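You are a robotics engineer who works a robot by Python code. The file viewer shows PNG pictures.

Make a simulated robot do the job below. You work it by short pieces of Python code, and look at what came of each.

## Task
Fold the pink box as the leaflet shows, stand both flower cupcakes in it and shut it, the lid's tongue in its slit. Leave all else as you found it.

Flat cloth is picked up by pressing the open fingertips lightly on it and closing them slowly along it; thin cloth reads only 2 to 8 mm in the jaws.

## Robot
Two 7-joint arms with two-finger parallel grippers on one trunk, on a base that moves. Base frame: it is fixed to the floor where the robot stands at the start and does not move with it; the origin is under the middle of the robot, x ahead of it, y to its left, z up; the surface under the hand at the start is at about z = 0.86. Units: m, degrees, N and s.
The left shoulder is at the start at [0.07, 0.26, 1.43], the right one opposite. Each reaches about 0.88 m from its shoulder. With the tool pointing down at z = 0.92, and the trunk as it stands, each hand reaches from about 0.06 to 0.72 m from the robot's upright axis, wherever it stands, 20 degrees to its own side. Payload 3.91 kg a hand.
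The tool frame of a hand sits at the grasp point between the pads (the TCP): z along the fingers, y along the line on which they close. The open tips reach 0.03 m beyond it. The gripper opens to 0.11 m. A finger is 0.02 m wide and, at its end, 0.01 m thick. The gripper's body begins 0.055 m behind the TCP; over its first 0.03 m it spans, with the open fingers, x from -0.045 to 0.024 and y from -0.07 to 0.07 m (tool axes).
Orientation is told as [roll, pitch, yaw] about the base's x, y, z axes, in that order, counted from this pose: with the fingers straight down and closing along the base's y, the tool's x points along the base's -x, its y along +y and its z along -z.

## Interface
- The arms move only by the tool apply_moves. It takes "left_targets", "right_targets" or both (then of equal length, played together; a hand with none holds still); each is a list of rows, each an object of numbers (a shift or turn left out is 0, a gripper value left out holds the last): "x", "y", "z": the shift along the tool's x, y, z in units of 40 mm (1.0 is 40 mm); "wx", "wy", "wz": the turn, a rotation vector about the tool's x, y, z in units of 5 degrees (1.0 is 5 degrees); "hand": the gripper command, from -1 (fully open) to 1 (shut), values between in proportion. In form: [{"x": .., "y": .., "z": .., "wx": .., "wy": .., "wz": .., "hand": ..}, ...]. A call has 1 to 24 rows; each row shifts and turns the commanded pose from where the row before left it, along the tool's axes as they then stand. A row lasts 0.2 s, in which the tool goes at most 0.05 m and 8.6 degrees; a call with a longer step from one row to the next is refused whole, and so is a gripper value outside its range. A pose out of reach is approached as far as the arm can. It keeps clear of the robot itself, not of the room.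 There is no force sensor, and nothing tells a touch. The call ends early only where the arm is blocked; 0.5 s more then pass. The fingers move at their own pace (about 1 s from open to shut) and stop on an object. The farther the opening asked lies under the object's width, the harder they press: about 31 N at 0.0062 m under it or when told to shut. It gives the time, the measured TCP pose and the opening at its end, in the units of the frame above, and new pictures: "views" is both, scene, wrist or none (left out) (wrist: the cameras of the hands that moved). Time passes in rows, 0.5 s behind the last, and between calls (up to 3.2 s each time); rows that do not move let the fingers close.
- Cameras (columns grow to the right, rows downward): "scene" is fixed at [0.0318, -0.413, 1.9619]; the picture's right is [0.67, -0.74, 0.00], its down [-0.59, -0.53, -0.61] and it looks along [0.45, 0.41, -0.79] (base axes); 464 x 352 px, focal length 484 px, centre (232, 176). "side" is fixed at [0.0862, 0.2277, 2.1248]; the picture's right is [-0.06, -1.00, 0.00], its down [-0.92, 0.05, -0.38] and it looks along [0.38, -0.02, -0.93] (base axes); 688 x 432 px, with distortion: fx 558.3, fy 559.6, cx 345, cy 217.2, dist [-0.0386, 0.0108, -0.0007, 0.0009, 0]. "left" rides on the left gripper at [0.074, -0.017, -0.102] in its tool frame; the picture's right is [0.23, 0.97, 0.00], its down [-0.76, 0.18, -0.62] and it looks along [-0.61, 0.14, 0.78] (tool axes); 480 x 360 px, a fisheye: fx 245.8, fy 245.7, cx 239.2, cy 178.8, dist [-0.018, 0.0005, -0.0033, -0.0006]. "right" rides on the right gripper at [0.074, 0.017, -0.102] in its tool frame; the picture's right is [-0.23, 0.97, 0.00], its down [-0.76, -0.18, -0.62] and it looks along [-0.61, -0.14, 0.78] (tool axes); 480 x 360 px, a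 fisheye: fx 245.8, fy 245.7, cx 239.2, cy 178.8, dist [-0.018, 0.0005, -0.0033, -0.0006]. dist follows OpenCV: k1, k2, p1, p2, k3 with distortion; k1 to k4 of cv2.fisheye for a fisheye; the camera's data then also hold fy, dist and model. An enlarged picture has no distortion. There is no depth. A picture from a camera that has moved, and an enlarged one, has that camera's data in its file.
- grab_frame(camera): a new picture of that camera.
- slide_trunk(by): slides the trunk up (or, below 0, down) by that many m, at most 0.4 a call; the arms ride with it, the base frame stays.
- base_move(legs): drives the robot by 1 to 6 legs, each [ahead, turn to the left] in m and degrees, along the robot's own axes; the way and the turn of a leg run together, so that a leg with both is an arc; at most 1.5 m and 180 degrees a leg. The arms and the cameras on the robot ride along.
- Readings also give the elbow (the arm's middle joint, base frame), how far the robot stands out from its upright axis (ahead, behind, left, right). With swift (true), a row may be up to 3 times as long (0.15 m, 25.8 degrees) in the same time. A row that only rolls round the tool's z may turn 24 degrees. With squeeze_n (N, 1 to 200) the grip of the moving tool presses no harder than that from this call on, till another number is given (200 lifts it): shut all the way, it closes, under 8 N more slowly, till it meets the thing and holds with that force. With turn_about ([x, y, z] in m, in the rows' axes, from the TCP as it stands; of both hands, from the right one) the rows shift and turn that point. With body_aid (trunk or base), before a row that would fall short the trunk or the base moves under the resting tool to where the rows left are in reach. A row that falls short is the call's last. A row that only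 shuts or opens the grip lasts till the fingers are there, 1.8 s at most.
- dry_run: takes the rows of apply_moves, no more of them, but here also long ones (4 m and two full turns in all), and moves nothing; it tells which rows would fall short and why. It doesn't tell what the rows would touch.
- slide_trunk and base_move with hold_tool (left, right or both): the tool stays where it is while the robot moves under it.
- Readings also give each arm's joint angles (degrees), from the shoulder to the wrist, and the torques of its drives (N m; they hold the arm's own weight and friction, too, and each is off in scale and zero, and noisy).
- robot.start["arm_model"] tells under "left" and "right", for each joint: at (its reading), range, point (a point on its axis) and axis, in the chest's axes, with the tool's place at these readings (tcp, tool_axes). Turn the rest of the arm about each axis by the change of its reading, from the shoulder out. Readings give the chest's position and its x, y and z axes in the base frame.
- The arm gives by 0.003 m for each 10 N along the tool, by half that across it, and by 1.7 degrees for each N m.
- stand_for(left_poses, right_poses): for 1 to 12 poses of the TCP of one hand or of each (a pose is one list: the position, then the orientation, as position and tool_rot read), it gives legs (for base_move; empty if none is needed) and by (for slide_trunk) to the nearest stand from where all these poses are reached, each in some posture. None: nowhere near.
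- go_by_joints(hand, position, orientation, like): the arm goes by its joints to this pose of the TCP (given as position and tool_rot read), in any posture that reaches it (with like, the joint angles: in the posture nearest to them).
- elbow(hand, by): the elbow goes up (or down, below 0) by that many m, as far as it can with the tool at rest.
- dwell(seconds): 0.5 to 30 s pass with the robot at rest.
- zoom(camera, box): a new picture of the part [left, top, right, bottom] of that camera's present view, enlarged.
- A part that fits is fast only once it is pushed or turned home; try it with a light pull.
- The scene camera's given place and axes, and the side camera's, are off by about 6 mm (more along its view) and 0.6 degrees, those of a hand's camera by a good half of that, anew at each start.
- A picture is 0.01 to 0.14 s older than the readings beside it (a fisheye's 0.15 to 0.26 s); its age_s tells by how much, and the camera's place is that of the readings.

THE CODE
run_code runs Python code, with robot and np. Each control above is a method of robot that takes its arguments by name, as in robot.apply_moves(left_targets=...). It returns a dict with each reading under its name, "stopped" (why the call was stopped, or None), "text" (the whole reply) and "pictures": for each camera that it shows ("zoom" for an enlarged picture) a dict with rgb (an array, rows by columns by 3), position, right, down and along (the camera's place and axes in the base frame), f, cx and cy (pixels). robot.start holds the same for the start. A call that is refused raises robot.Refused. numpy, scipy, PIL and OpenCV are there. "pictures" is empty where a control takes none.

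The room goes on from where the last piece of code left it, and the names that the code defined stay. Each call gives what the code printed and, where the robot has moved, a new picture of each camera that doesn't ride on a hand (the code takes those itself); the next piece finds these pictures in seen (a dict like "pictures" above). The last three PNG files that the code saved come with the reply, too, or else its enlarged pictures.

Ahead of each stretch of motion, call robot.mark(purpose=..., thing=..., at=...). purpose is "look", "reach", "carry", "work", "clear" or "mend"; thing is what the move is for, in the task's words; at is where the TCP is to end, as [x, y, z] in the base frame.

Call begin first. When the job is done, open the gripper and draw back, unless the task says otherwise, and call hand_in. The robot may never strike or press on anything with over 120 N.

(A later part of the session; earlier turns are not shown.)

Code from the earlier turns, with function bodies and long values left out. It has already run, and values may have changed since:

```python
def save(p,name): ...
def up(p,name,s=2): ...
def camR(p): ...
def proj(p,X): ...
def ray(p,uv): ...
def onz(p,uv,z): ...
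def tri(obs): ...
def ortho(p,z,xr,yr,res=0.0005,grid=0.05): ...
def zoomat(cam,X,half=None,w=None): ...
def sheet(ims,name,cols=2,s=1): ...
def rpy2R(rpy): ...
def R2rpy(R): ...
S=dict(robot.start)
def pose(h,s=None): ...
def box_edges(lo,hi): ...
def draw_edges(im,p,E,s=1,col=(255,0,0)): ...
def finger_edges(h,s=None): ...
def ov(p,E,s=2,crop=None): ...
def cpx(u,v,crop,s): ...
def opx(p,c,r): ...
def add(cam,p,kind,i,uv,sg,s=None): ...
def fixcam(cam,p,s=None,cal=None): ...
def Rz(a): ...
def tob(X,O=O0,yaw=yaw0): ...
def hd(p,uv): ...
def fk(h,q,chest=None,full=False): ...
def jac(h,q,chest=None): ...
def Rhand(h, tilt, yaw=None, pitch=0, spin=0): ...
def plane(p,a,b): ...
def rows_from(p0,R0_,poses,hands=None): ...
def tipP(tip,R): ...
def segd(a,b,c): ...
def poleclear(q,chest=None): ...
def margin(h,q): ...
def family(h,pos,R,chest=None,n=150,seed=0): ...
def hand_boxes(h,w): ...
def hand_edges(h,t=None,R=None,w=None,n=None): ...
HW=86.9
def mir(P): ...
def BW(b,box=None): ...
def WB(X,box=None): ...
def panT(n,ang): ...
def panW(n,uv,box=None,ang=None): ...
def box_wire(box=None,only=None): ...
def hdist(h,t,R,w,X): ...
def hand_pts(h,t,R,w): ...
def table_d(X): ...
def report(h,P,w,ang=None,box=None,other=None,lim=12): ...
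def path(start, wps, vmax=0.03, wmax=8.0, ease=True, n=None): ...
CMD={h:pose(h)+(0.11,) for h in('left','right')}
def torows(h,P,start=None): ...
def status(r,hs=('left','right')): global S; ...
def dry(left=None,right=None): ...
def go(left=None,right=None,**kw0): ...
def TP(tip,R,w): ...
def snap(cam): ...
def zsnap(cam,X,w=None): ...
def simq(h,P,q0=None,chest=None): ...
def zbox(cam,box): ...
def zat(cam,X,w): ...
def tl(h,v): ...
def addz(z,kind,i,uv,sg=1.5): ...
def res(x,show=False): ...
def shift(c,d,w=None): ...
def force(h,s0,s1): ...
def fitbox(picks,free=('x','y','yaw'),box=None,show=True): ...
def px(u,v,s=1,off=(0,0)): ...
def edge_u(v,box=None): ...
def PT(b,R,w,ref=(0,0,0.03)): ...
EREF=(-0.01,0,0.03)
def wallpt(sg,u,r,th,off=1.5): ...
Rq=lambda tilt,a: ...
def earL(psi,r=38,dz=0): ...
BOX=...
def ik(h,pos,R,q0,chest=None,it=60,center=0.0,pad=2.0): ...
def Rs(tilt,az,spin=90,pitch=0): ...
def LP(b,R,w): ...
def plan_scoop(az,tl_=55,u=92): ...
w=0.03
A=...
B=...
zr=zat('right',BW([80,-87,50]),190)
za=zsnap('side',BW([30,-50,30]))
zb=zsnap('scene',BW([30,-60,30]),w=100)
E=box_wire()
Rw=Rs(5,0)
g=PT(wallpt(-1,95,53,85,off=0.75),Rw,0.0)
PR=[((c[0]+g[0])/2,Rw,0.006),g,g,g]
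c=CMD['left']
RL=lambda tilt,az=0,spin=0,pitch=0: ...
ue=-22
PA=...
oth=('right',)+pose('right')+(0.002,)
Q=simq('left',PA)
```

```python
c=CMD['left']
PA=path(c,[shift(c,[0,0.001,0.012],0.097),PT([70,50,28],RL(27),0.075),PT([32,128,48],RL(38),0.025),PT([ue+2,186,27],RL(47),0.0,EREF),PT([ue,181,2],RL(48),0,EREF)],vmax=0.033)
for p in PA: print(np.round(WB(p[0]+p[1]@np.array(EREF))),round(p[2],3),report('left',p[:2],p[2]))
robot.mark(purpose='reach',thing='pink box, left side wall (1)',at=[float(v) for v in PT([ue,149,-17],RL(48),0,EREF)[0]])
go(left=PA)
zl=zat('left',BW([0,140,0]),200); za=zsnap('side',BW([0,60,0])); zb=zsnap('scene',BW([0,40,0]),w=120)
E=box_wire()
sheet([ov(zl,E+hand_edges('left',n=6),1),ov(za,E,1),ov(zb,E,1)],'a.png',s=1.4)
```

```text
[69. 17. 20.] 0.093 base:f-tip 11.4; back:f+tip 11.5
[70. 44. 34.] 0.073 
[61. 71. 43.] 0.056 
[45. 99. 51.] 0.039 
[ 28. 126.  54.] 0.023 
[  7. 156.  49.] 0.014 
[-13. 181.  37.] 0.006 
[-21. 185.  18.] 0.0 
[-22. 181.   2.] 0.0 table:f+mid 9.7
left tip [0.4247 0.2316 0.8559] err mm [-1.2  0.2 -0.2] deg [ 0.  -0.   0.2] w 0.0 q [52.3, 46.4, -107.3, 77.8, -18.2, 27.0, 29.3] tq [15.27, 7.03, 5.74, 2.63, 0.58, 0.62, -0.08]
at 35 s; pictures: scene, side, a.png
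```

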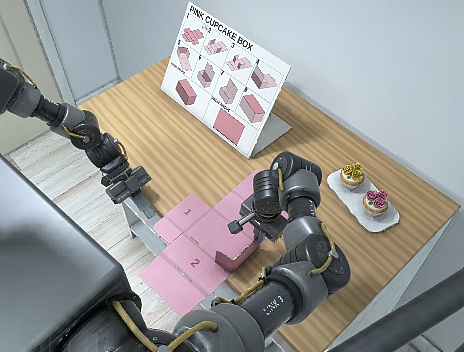

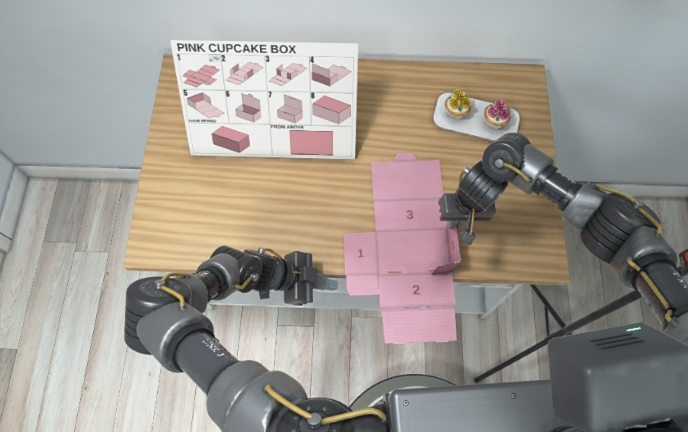

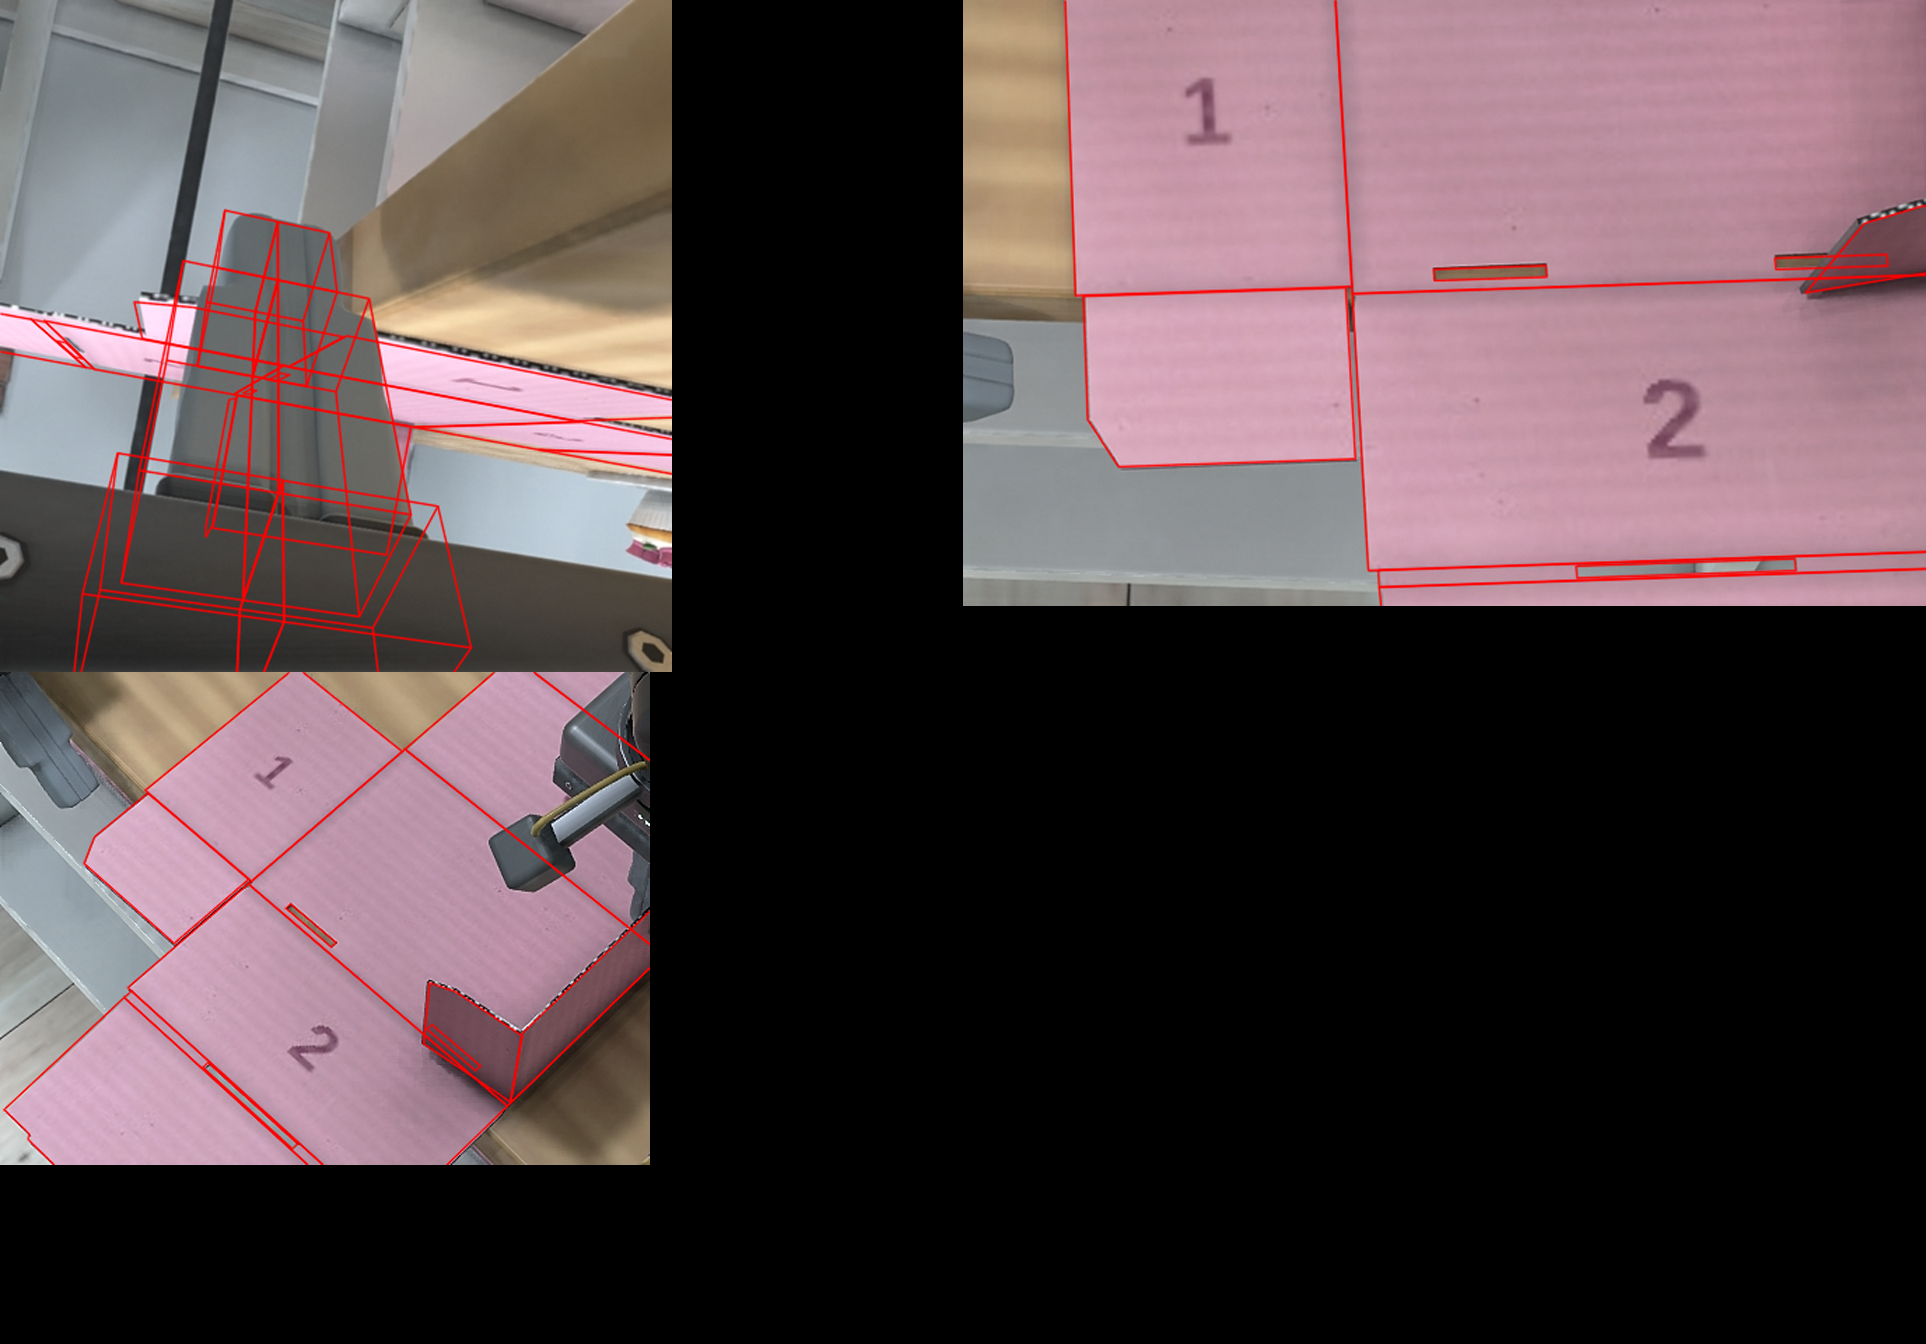

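```python
c=CMD['left']
PA=path(c,[PT([ue,166,-12],RL(48),0,EREF),PT([ue+1,150,-16],RL(48),0,EREF)],vmax=0.018)
PB=path(PA[-1],[PT([ue+1,149,-4],RL(48),0,EREF),PT([ue+2,148,12],RL(48),0,EREF),PT([ue+4,145,21],RL(48),0,EREF)],vmax=0.013)
print(dry(left=PA+PB))
if go(left=PA):
    robot.mark(purpose='work',thing='pink box, fold up the left side wall (1)',at=[float(v) for v in PB[-1][0]])
    go(left=PB)
BOX['ang']['sL']=24
zl=zat('left',BW([20,140,10]),240); za=zsnap('side',BW([0,60,0])); zb=zsnap('scene',BW([0,60,0]),w=100)
E=box_wire()
sheet([ov(zl,E,1),ov(za,E,1),ov(zb,E,1)],'a.png',s=1.4)
```

```text
every row is in reach
left tip [0.4258 0.1986 0.8373] err mm [-0.3 -1.8 -0.8] deg [-0.  -0.1  0.3] w 0.0 q [50.1, 42.0, -106.2, 75.4, -17.5, 24.8, 29.9] tq [15.53, 6.09, 5.09, 2.48, 0.4, 0.6, -0.03] 
left tip [0.4285 0.1942 0.8745] err mm [-0.5 -1.1 -0.6] deg [-0.  -0.1  0.3] w 0.0 q [54.3, 45.2, -107.0, 83.5, -18.7, 21.3, 33.0] tq [15.52, 5.58, 5.74, 2.17, 0.72, 0.83, 0.0]
at 37 s; pictures: scene, side, a.png
```

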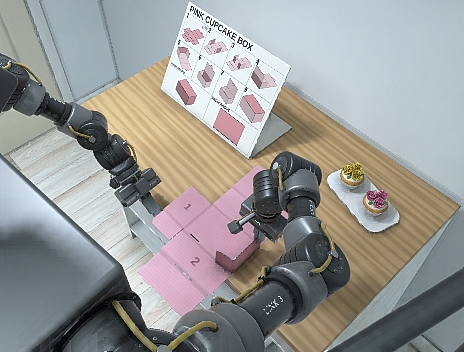

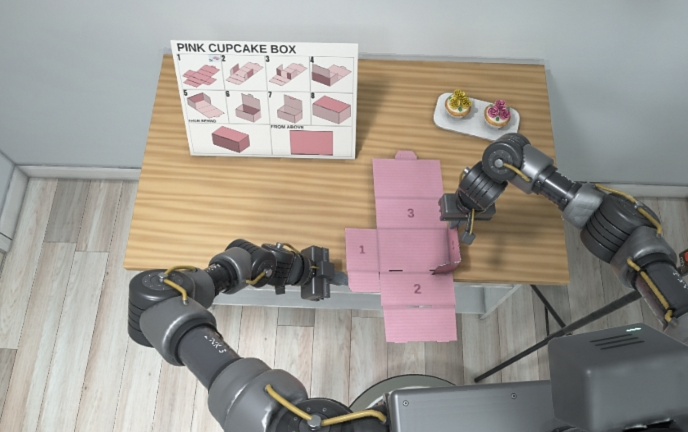

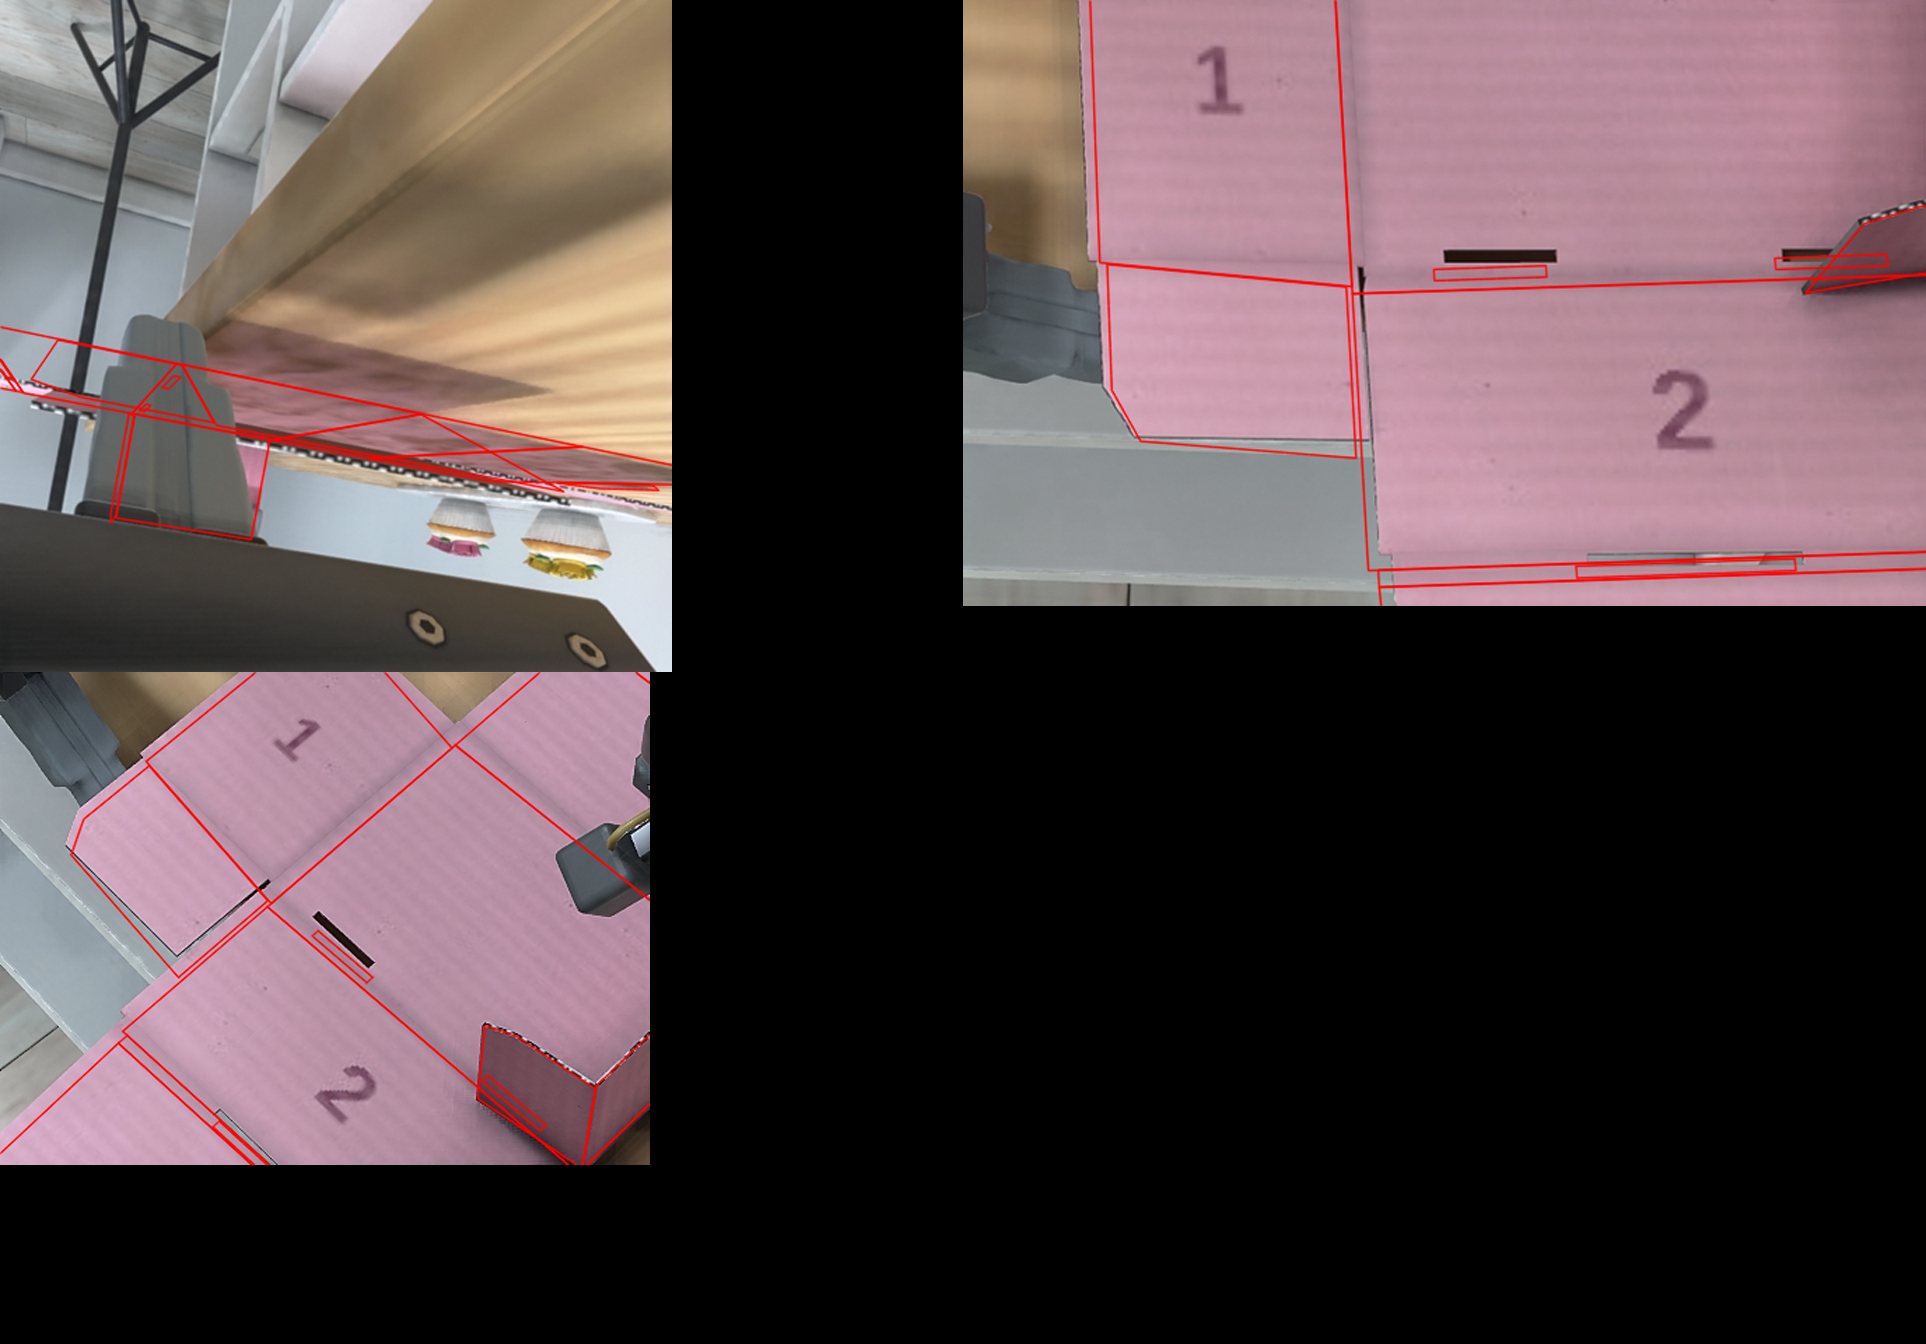

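```python
BOX0=dict(O=BOX['O'].copy(),yaw=BOX['yaw'],ang=dict(BOX['ang']))
b=dict(O=BOX['O']+[0,0,0.01],yaw=BOX['yaw'],ang=dict(sR=92,eR=81,sL=2,eL=0,front=0),rp=[7,0])
o=(963,0); o2=(0,672)
b=fitbox([(za,'base',(2.8,48),px(1500,256,1.4,o)),(za,'sL',(0.3,164.4),px(1088,260,1.4,o)),(za,'eL',(-49,88.7),px(1368,439,1.4,o)),(za,'eL',(-49,154.2),px(1135,436,1.4,o)),(za,'front',(-80.3,86.9),px(1379,551,1.4,o)),(za,'strip',(-82.7,0),px(1695,558,1.4,o)),(za,'eR',(-49,-154.2),px(1862,222,1.4,o)),
 (zb,'base',(2.8,48),px(344,940,1.4,o2)),(zb,'sL',(0.3,164.4),px(141,752,1.4,o2)),(zb,'eL',(-49,88.7),px(177,954,1.4,o2)),(zb,'eL',(-49,154.2),px(66,846,1.4,o2)),(zb,'front',(-80.3,86.9),px(121,1014,1.4,o2)),(zb,'sL',(105,86.9),px(454,722,1.4,o2)),(zb,'eR',(-49,-154.2),px(485,1024,1.4,o2)),(zb,'sR',(0.3,-164.4),px(596,1085,1.4,o2)),(zl,'sL',(105,164.4),px(569,503,1.4))],
 free=('x','y','z','yaw','roll','pitch','sR','eR','sL','eL','front'),box=b)
print(WB(panW('base',(0,-86.9),b)[0],BOX0),WB(panW('base',(0,86.9),b)[0],BOX0))
z3=zsnap('side',BW([0,-50,10]),w=50); z4=zsnap('scene',BW([0,-50,10]),w=40); sheet([z3['rgb'],z4['rgb']],'a.png',s=1.2)
```

```text
O [0.4434 0.0413 0.8713] yaw -1.39 [np.float64(6.424016350174035), np.float64(-0.5538912070664909)] {'sR': 92.2, 'eR': 81.9, 'sL': 4.4, 'eL': 1.1, 'front': -1.1} res mm [0.5 0.3 0.3 0.5 1.  0.5 0.2 0.3 0.6 0.7 0.6 0.7 0.3 0.3 0.3 1. ]
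[  0.7101 -88.2581   0.0491] [ 0.2676 84.4502 19.4939]
at 37 s; pictures: a.png
```

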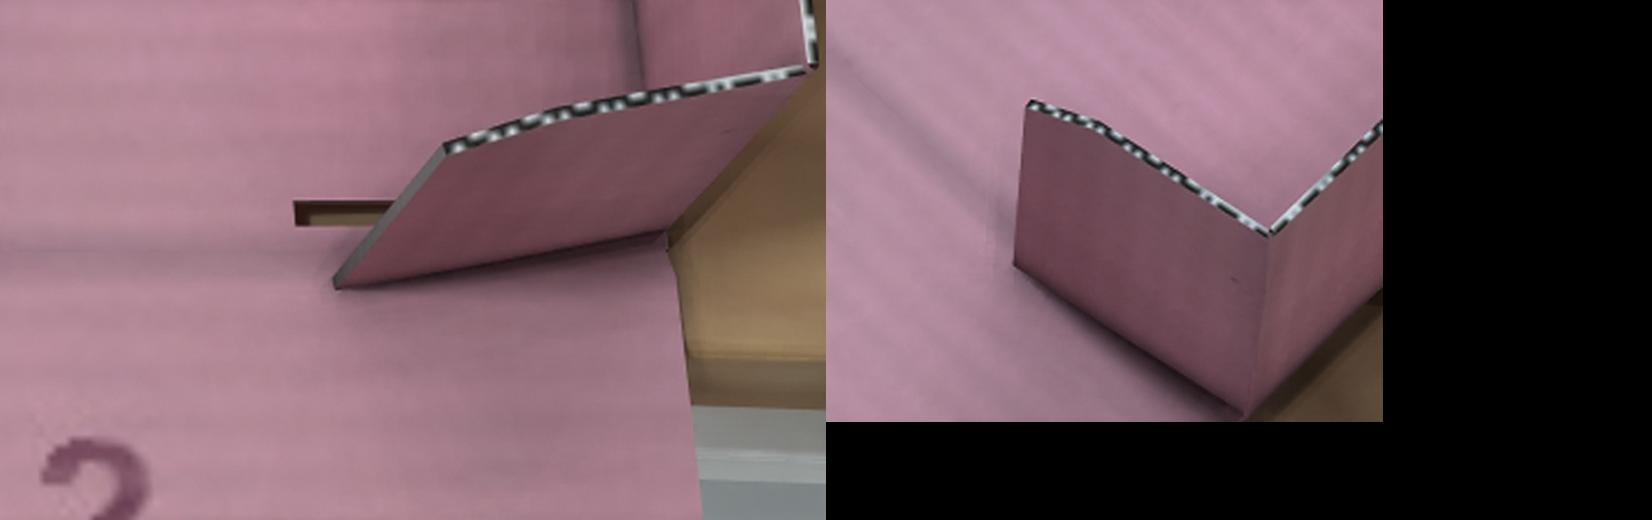

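```python
BT=b; c=CMD['left']
def lw(u,th,r=58.3,cv=84.5,cz=19.5):
    t=np.radians(th); return [u,cv+r*np.cos(t)+1.5*np.sin(t),cz+r*np.sin(t)-1.5*np.cos(t)]
PB=path(c,[PT([-17,140,38],RL(48),0,EREF),PT([-15,128,56],RL(48),0,EREF),PT(lw(-14,47,cz=18),RL(48),0,EREF)],vmax=0.012)
robot.mark(purpose='work',thing='pink box, fold up the left side wall (1)',at=[float(v) for v in PB[-1][0]])
go(left=PB); status(dict(S,stopped=None),['right'])
BT['ang']['sL']=39
zl=zat('left',BW([20,110,30]),260); za=zsnap('side',BW([0,30,20])); zb=zsnap('scene',BW([0,30,20]),w=110)
E=box_wire(BT)
sheet([ov(zl,E,1),ov(za,E,1),ov(zb,E,1)],'a.png',s=1.4)
```

```text
left tip [0.433  0.173  0.9136] err mm [ 0.6 -2.6 -0.1] deg [ 0.1 -0.   0.2] w 0.0 q [57.5, 46.6, -105.1, 90.9, -21.9, 16.7, 36.5] tq [17.03, 4.89, 7.0, 3.05, 0.98, 0.89, -0.03] 
right tip [ 0.5368 -0.0497  0.9152] err mm [1.2 1.6 0.9] deg [ 0.3 -0.  -0. ] w 0.0011 q [56.8, 4.9, -69.4, 58.2, -80.0, -32.9, 134.1] tq [18.95, -3.02, 4.9, 4.45, -0.04, 0.34, -0.06] pole 0.237
at 38 s; pictures: scene, side, a.png
```

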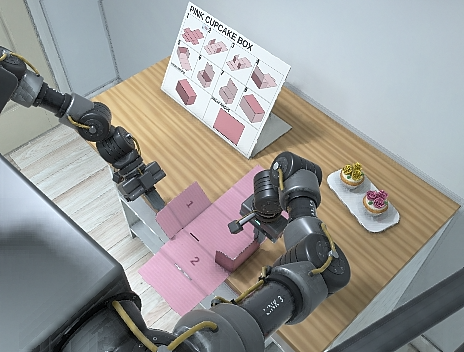

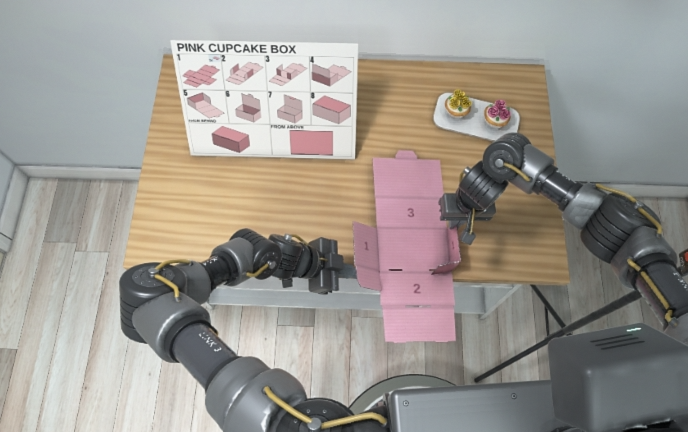

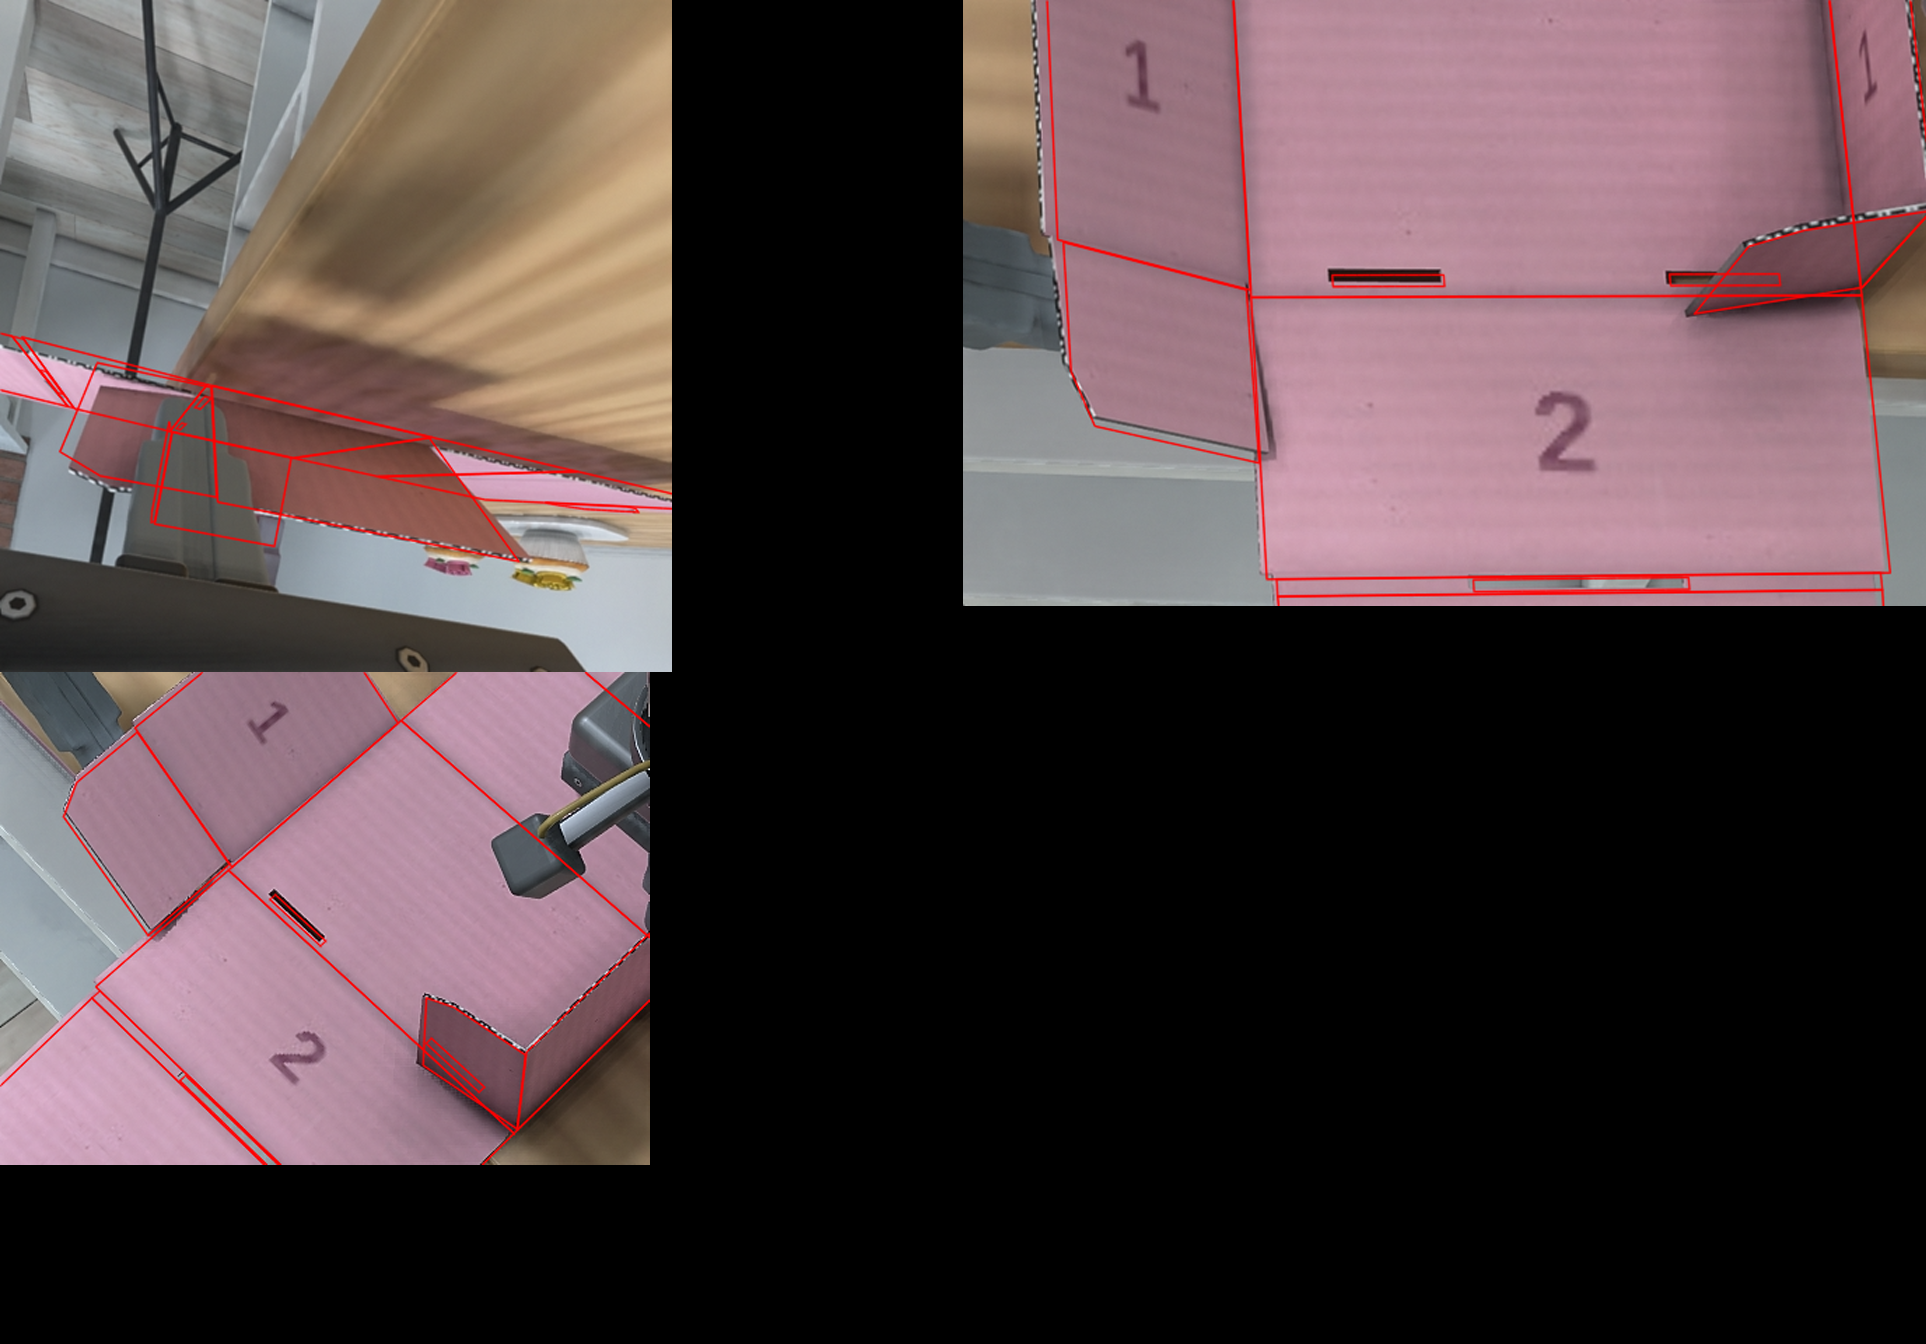

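```python
c=CMD['left']; CMD['left']=c=(c[0]+np.array([0,-0.0012,-0.0002]),c[1],c[2])
def lwt(u,th,tau,cz=0,r=58):
    t=np.radians(th); a=np.radians(tau); cv=HW-2.4*cz/19.5; n=np.array([np.sin(t),-np.cos(t)]); x=np.array([np.cos(a),-np.sin(a)])
    sgn=1 if x@n>0 else -1; k=np.clip(x@n*4,-1,1)
    p=np.array([cv,cz])+(r+min(0,(th-132)/4)*0+ (0 if th<120 else 4))*np.array([np.cos(t),np.sin(t)])+n*(1.5+10*abs(x@n))+k*10*(x-(x@n)*n)*(1 if th<132 else 0)
    return PT([u,p[0],p[1]],RL(tau),0)
PB=path(c,[PT(lw(4,53,cz=18),RL(48),0,EREF),PT(lw(22,64,cz=16),RL(47),0,EREF),PT(lw(30,82,cz=10,cv=85.7),RL(45),0,EREF),PT(lw(32,102,cz=3,cv=86.5),RL(41),0,EREF),PT(lw(32,122,cz=0,cv=86.9,r=60),RL(36),0,EREF),
   PT(lw(32,142,cz=0,cv=86.9,r=62),RL(28),0,EREF),PT(lw(32,158,cz=0,cv=86.9,r=64),RL(18),0,EREF),PT(lw(32,168,cz=0,cv=86.9,r=64),RL(11),0,EREF)],vmax=0.016)
oth=('right',)+pose('right')+(0.002,)
for p in PB[4:]:
    b=WB(p[0]+p[1]@np.array(EREF)); th=np.degrees(np.arctan2(b[2],b[1]-HW))
    print(np.round(b),round(th),report('left',p[:2],p[2],ang=dict(sL=th+1.4,sR=85,eR=81),other=oth,lim=8))
print(np.round(simq('left',PB)[-1]),dry(left=PB))
```

```text
[32. 83. 63.] 94 sL:f+tip 1.7; other 152
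[32. 69. 57.] 108 sL:f+tip 1.5; other 144
[32. 55. 51.] 122 sL:f+tip 1.5; other 133
[32. 42. 42.] 137 sL:f+tip 1.7; other 110
[32. 32. 32.] 150 sL:f+tip 1.6; other 86
[32. 26. 20.] 162 sL:f-tip 1.6; other 67
[32. 25. 15.] 167 sL:f+tip 1.6; other 61
[  68.   14. -111.   81.  -50.  -12.   62.] every row is in reach
at 38 s; pictures: scene, side
```

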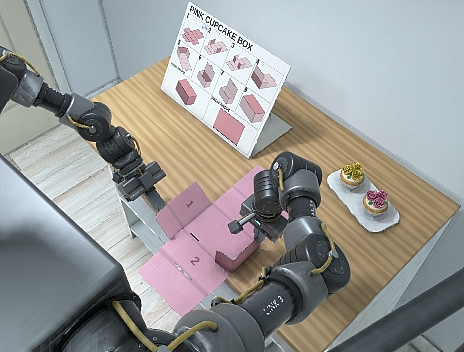

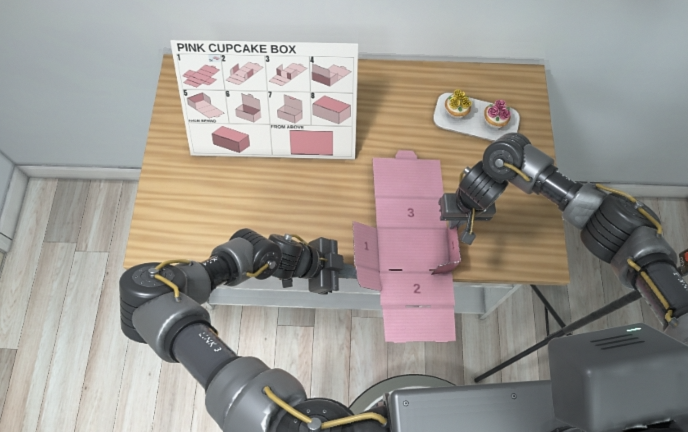

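```python
robot.mark(purpose='work',thing='pink box, fold up the left side wall (1)',at=[float(v) for v in PB[-1][0]])
go(left=PB[:6])
BOX['ang']['sL']=109
zl=zat('left',BW([20,87,30]),260); za=zsnap('side',BW([0,30,20])); zb=zsnap('scene',BW([0,30,20]),w=110)
E=box_wire()
sheet([ov(zl,E,1),ov(zb,E,1)],'a.png',s=1.4)
```

```text
left tip [0.4773 0.1192 0.9134] err mm [0.1 0.6 0.7] deg [-0.5 -0.2  0.2] w 0.0 q [63.2, 35.8, -105.8, 87.3, -28.6, 8.2, 44.1] tq [17.68, 2.49, 7.87, 3.57, 1.01, 0.64, 0.03]
at 40 s; pictures: scene, side, a.png
```

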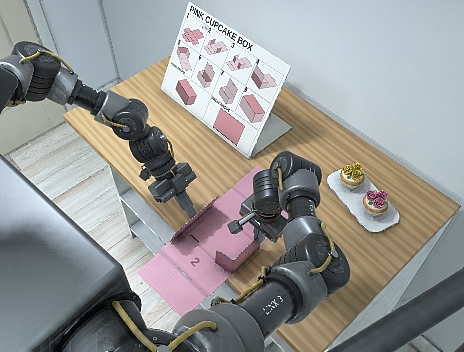

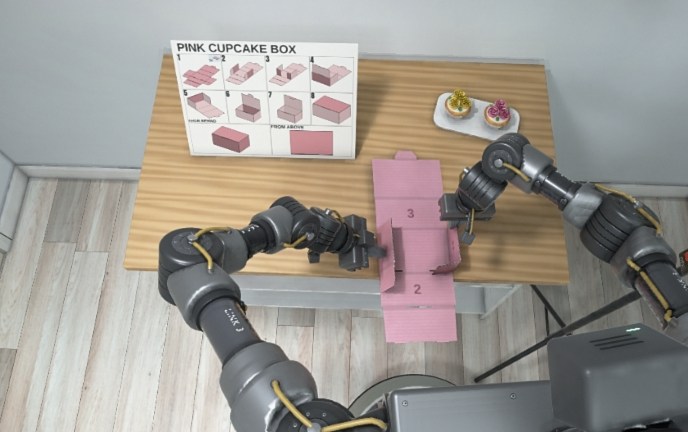

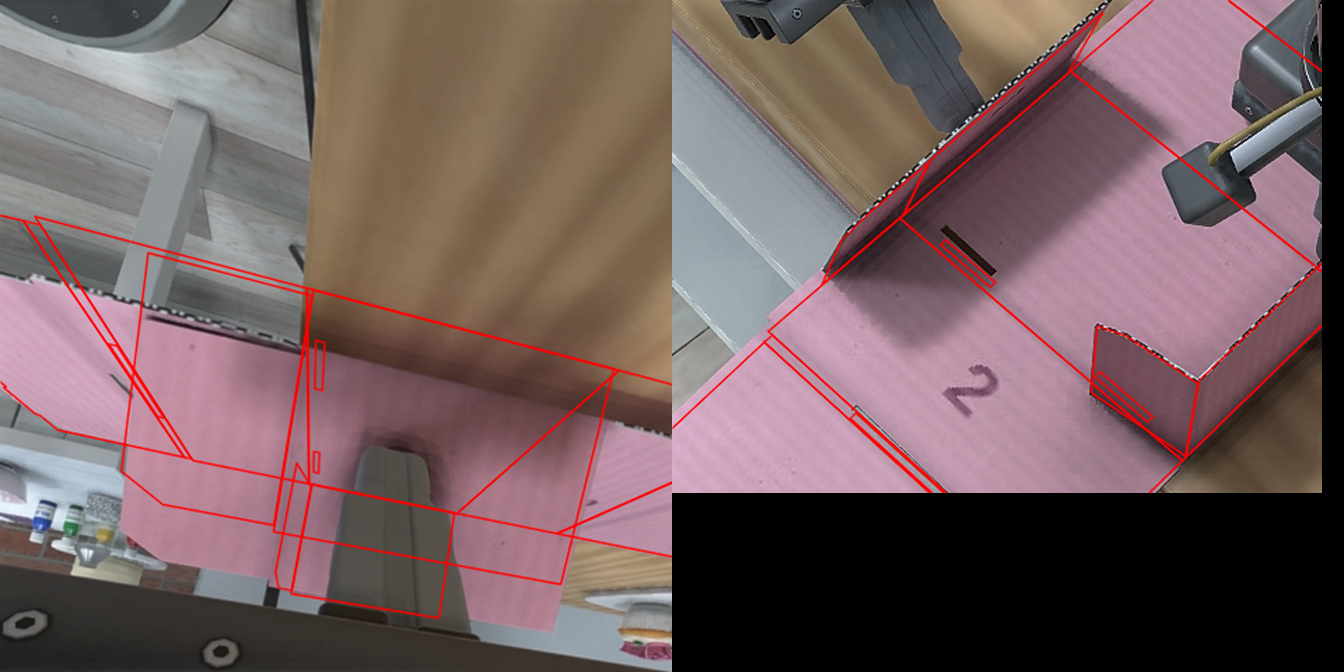

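```python
def err(h): return np.linalg.norm(pose(h)[0]-CMD[h][0])*1000
go(left=PB[6:9])
if err('left')<3.2: go(left=PB[9:])
BOX['ang']['sL']=168
zl=zat('left',BW([20,50,10]),260); zb=zsnap('scene',BW([10,20,10]),w=100)
E=box_wire()
sheet([ov(zl,E,1),ov(zb,E,1)],'a.png',s=1.5)
```

```text
left tip [0.4764 0.0857 0.8912] err mm [0.4 1.9 1.7] deg [-0.2  0.1  0.2] w 0.0 q [66.8, 23.5, -108.2, 85.9, -41.4, -6.8, 55.0] tq [18.55, -0.58, 6.38, 1.25, 0.71, 0.24, 0.05] 
left tip [0.4771 0.0795 0.8802] err mm [1.2 2.7 5.7] deg [-0.  -0.1  0.1] w 0.0 q [69.2, 14.8, -111.6, 82.0, -50.3, -11.5, 62.9] tq [15.59, -2.77, 5.5, 0.89, 0.94, 0.11, 0.02]
at 42 s; pictures: scene, side, a.png
```

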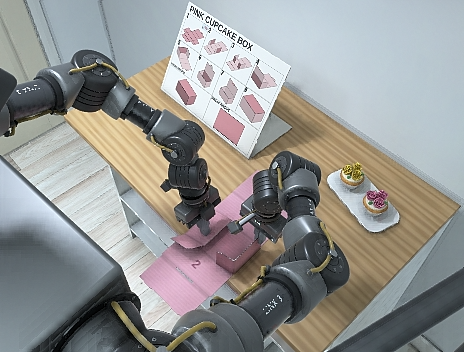

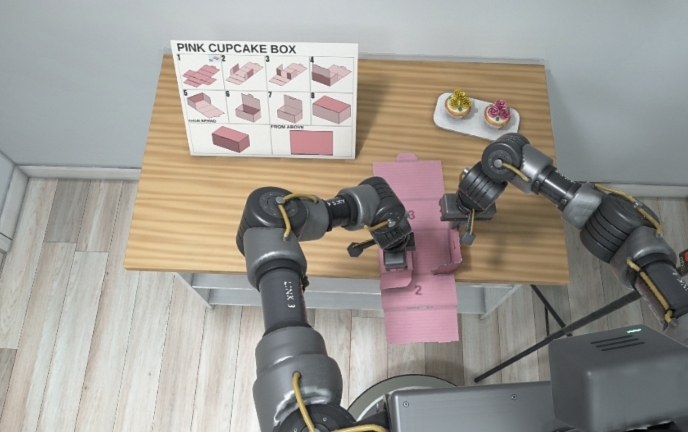

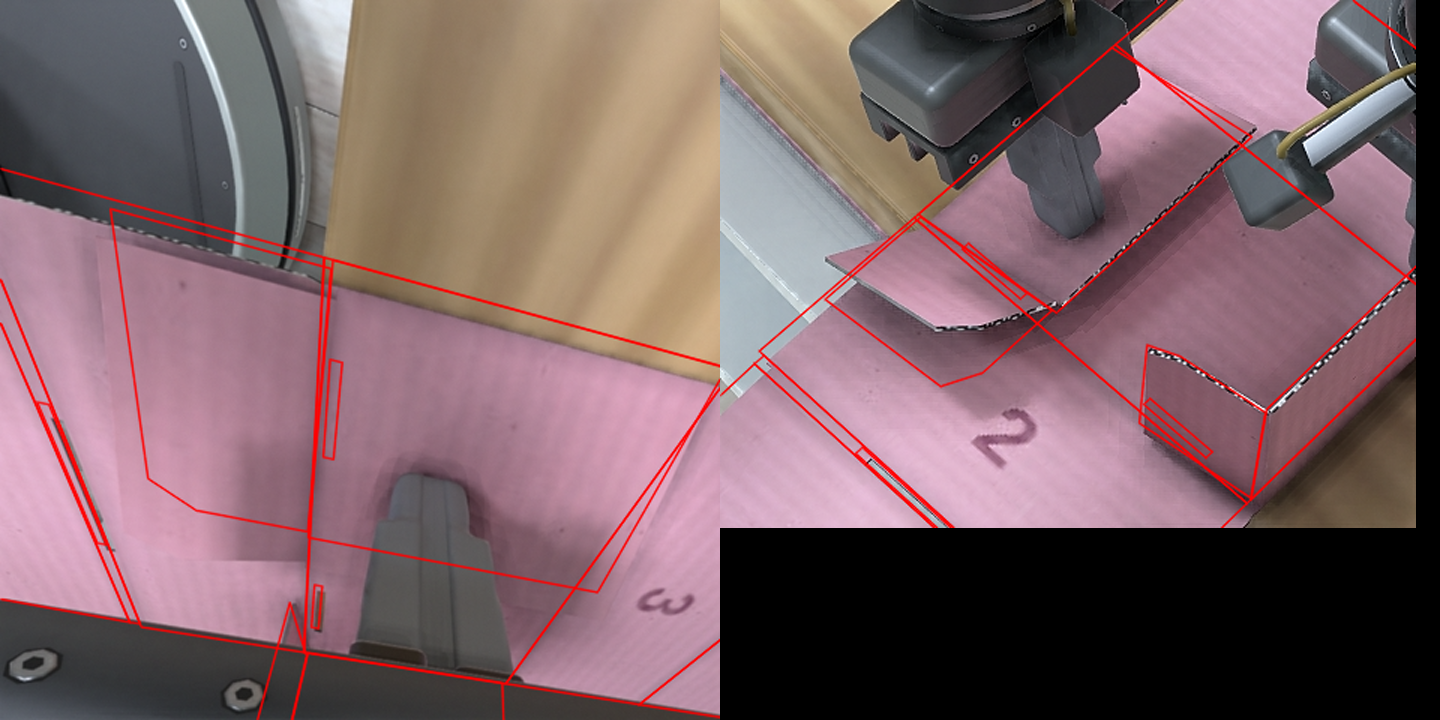

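```python
status(dict(S,stopped=None),['right'])
b=dict(O=BOX['O']+[0,-0.008,0],yaw=BOX['yaw'],ang=dict(sR=88,eR=81,sL=160,eL=-25,front=0))
o=(720,0); s_=1.5
b=fitbox([(zb,'sL',(105,164.4,-1.5),px(1257,126,s_,o)),(zb,'sL',(0.3,164.4,-1.5),px(1060,306,s_,o)),(zb,'eL',(-49,88.7,-1.5),px(826,257,s_,o)),(zb,'eL',(-49,154.2,-1.5),px(936,325,s_,o)),(zb,'eR',(-49,-154.2),px(1151,350,s_,o)),(zb,'sR',(0.3,-164.4),px(1269,413,s_,o)),(zb,'eR',(-49,-88.7,-1.5),px(1145,435,s_,o)),(zb,'front',(-80.3,86.9),px(770,362,s_,o)),(zb,'strip',(-82.7,30),px(869,461,s_,o)),(zb,'base',(0,-86.9),px(1256,507,s_,o)),
  (zl,'eL',(-49,88.7,-1.5),px(99,236,s_)),(zl,'sL',(0.3,88,-1.5),px(336,289,s_)),(zl,'sL',(105,164.4,-1.5),px(600,616,s_)),(zl,'strip',(-82.7,30),px(54,418,s_)),(zl,'strip',(-82.7,-30),px(112,550,s_))],
 free=('x','y','z','yaw','roll','pitch','sR','eR','sL','eL','front'),box=b)
print(WB(panW('base',(0,-86.9),b)[0],BOX0),WB(panW('base',(0,86.9),b)[0],BOX0),WB(panW('base',(105,-86.9),b)[0],BOX0))
zr=zat('right',BW([60,-50,20]),260)
sheet([ov(zl,box_wire(b),1),ov(zb,box_wire(b),1),ov(zr,box_wire(b),1)],'a.png',s=1.4)
```

```text
right tip [ 0.5369 -0.0516  0.9141] err mm [ 1.3  0.1 -0.2] deg [-0.5 -0.1  0.2] w 0.0011 q [57.0, 4.6, -69.8, 57.6, -80.3, -33.2, 134.1] tq [18.69, -6.21, 5.42, 5.49, 0.61, 1.51, 0.08] pole 0.238
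O [0.4435 0.0378 0.8608] yaw -1.59 [np.float64(-0.7207288115269742), np.float64(-0.5089119360861927)] {'sR': 86.4, 'eR': 80.9, 'sL': 162.1, 'eL': -27.8, 'front': -0.3} res mm [0.4 0.7 1.4 1.7 0.4 0.5 1.2 0.4 0.6 2.2 2.6 0.5 0.3 1.2 1.7]
[  0.5269 -92.3385   0.3719] [ 0.8979 81.4474 -1.8142] [105.5226 -92.5509   1.3045]
at 44 s; pictures: a.png
```

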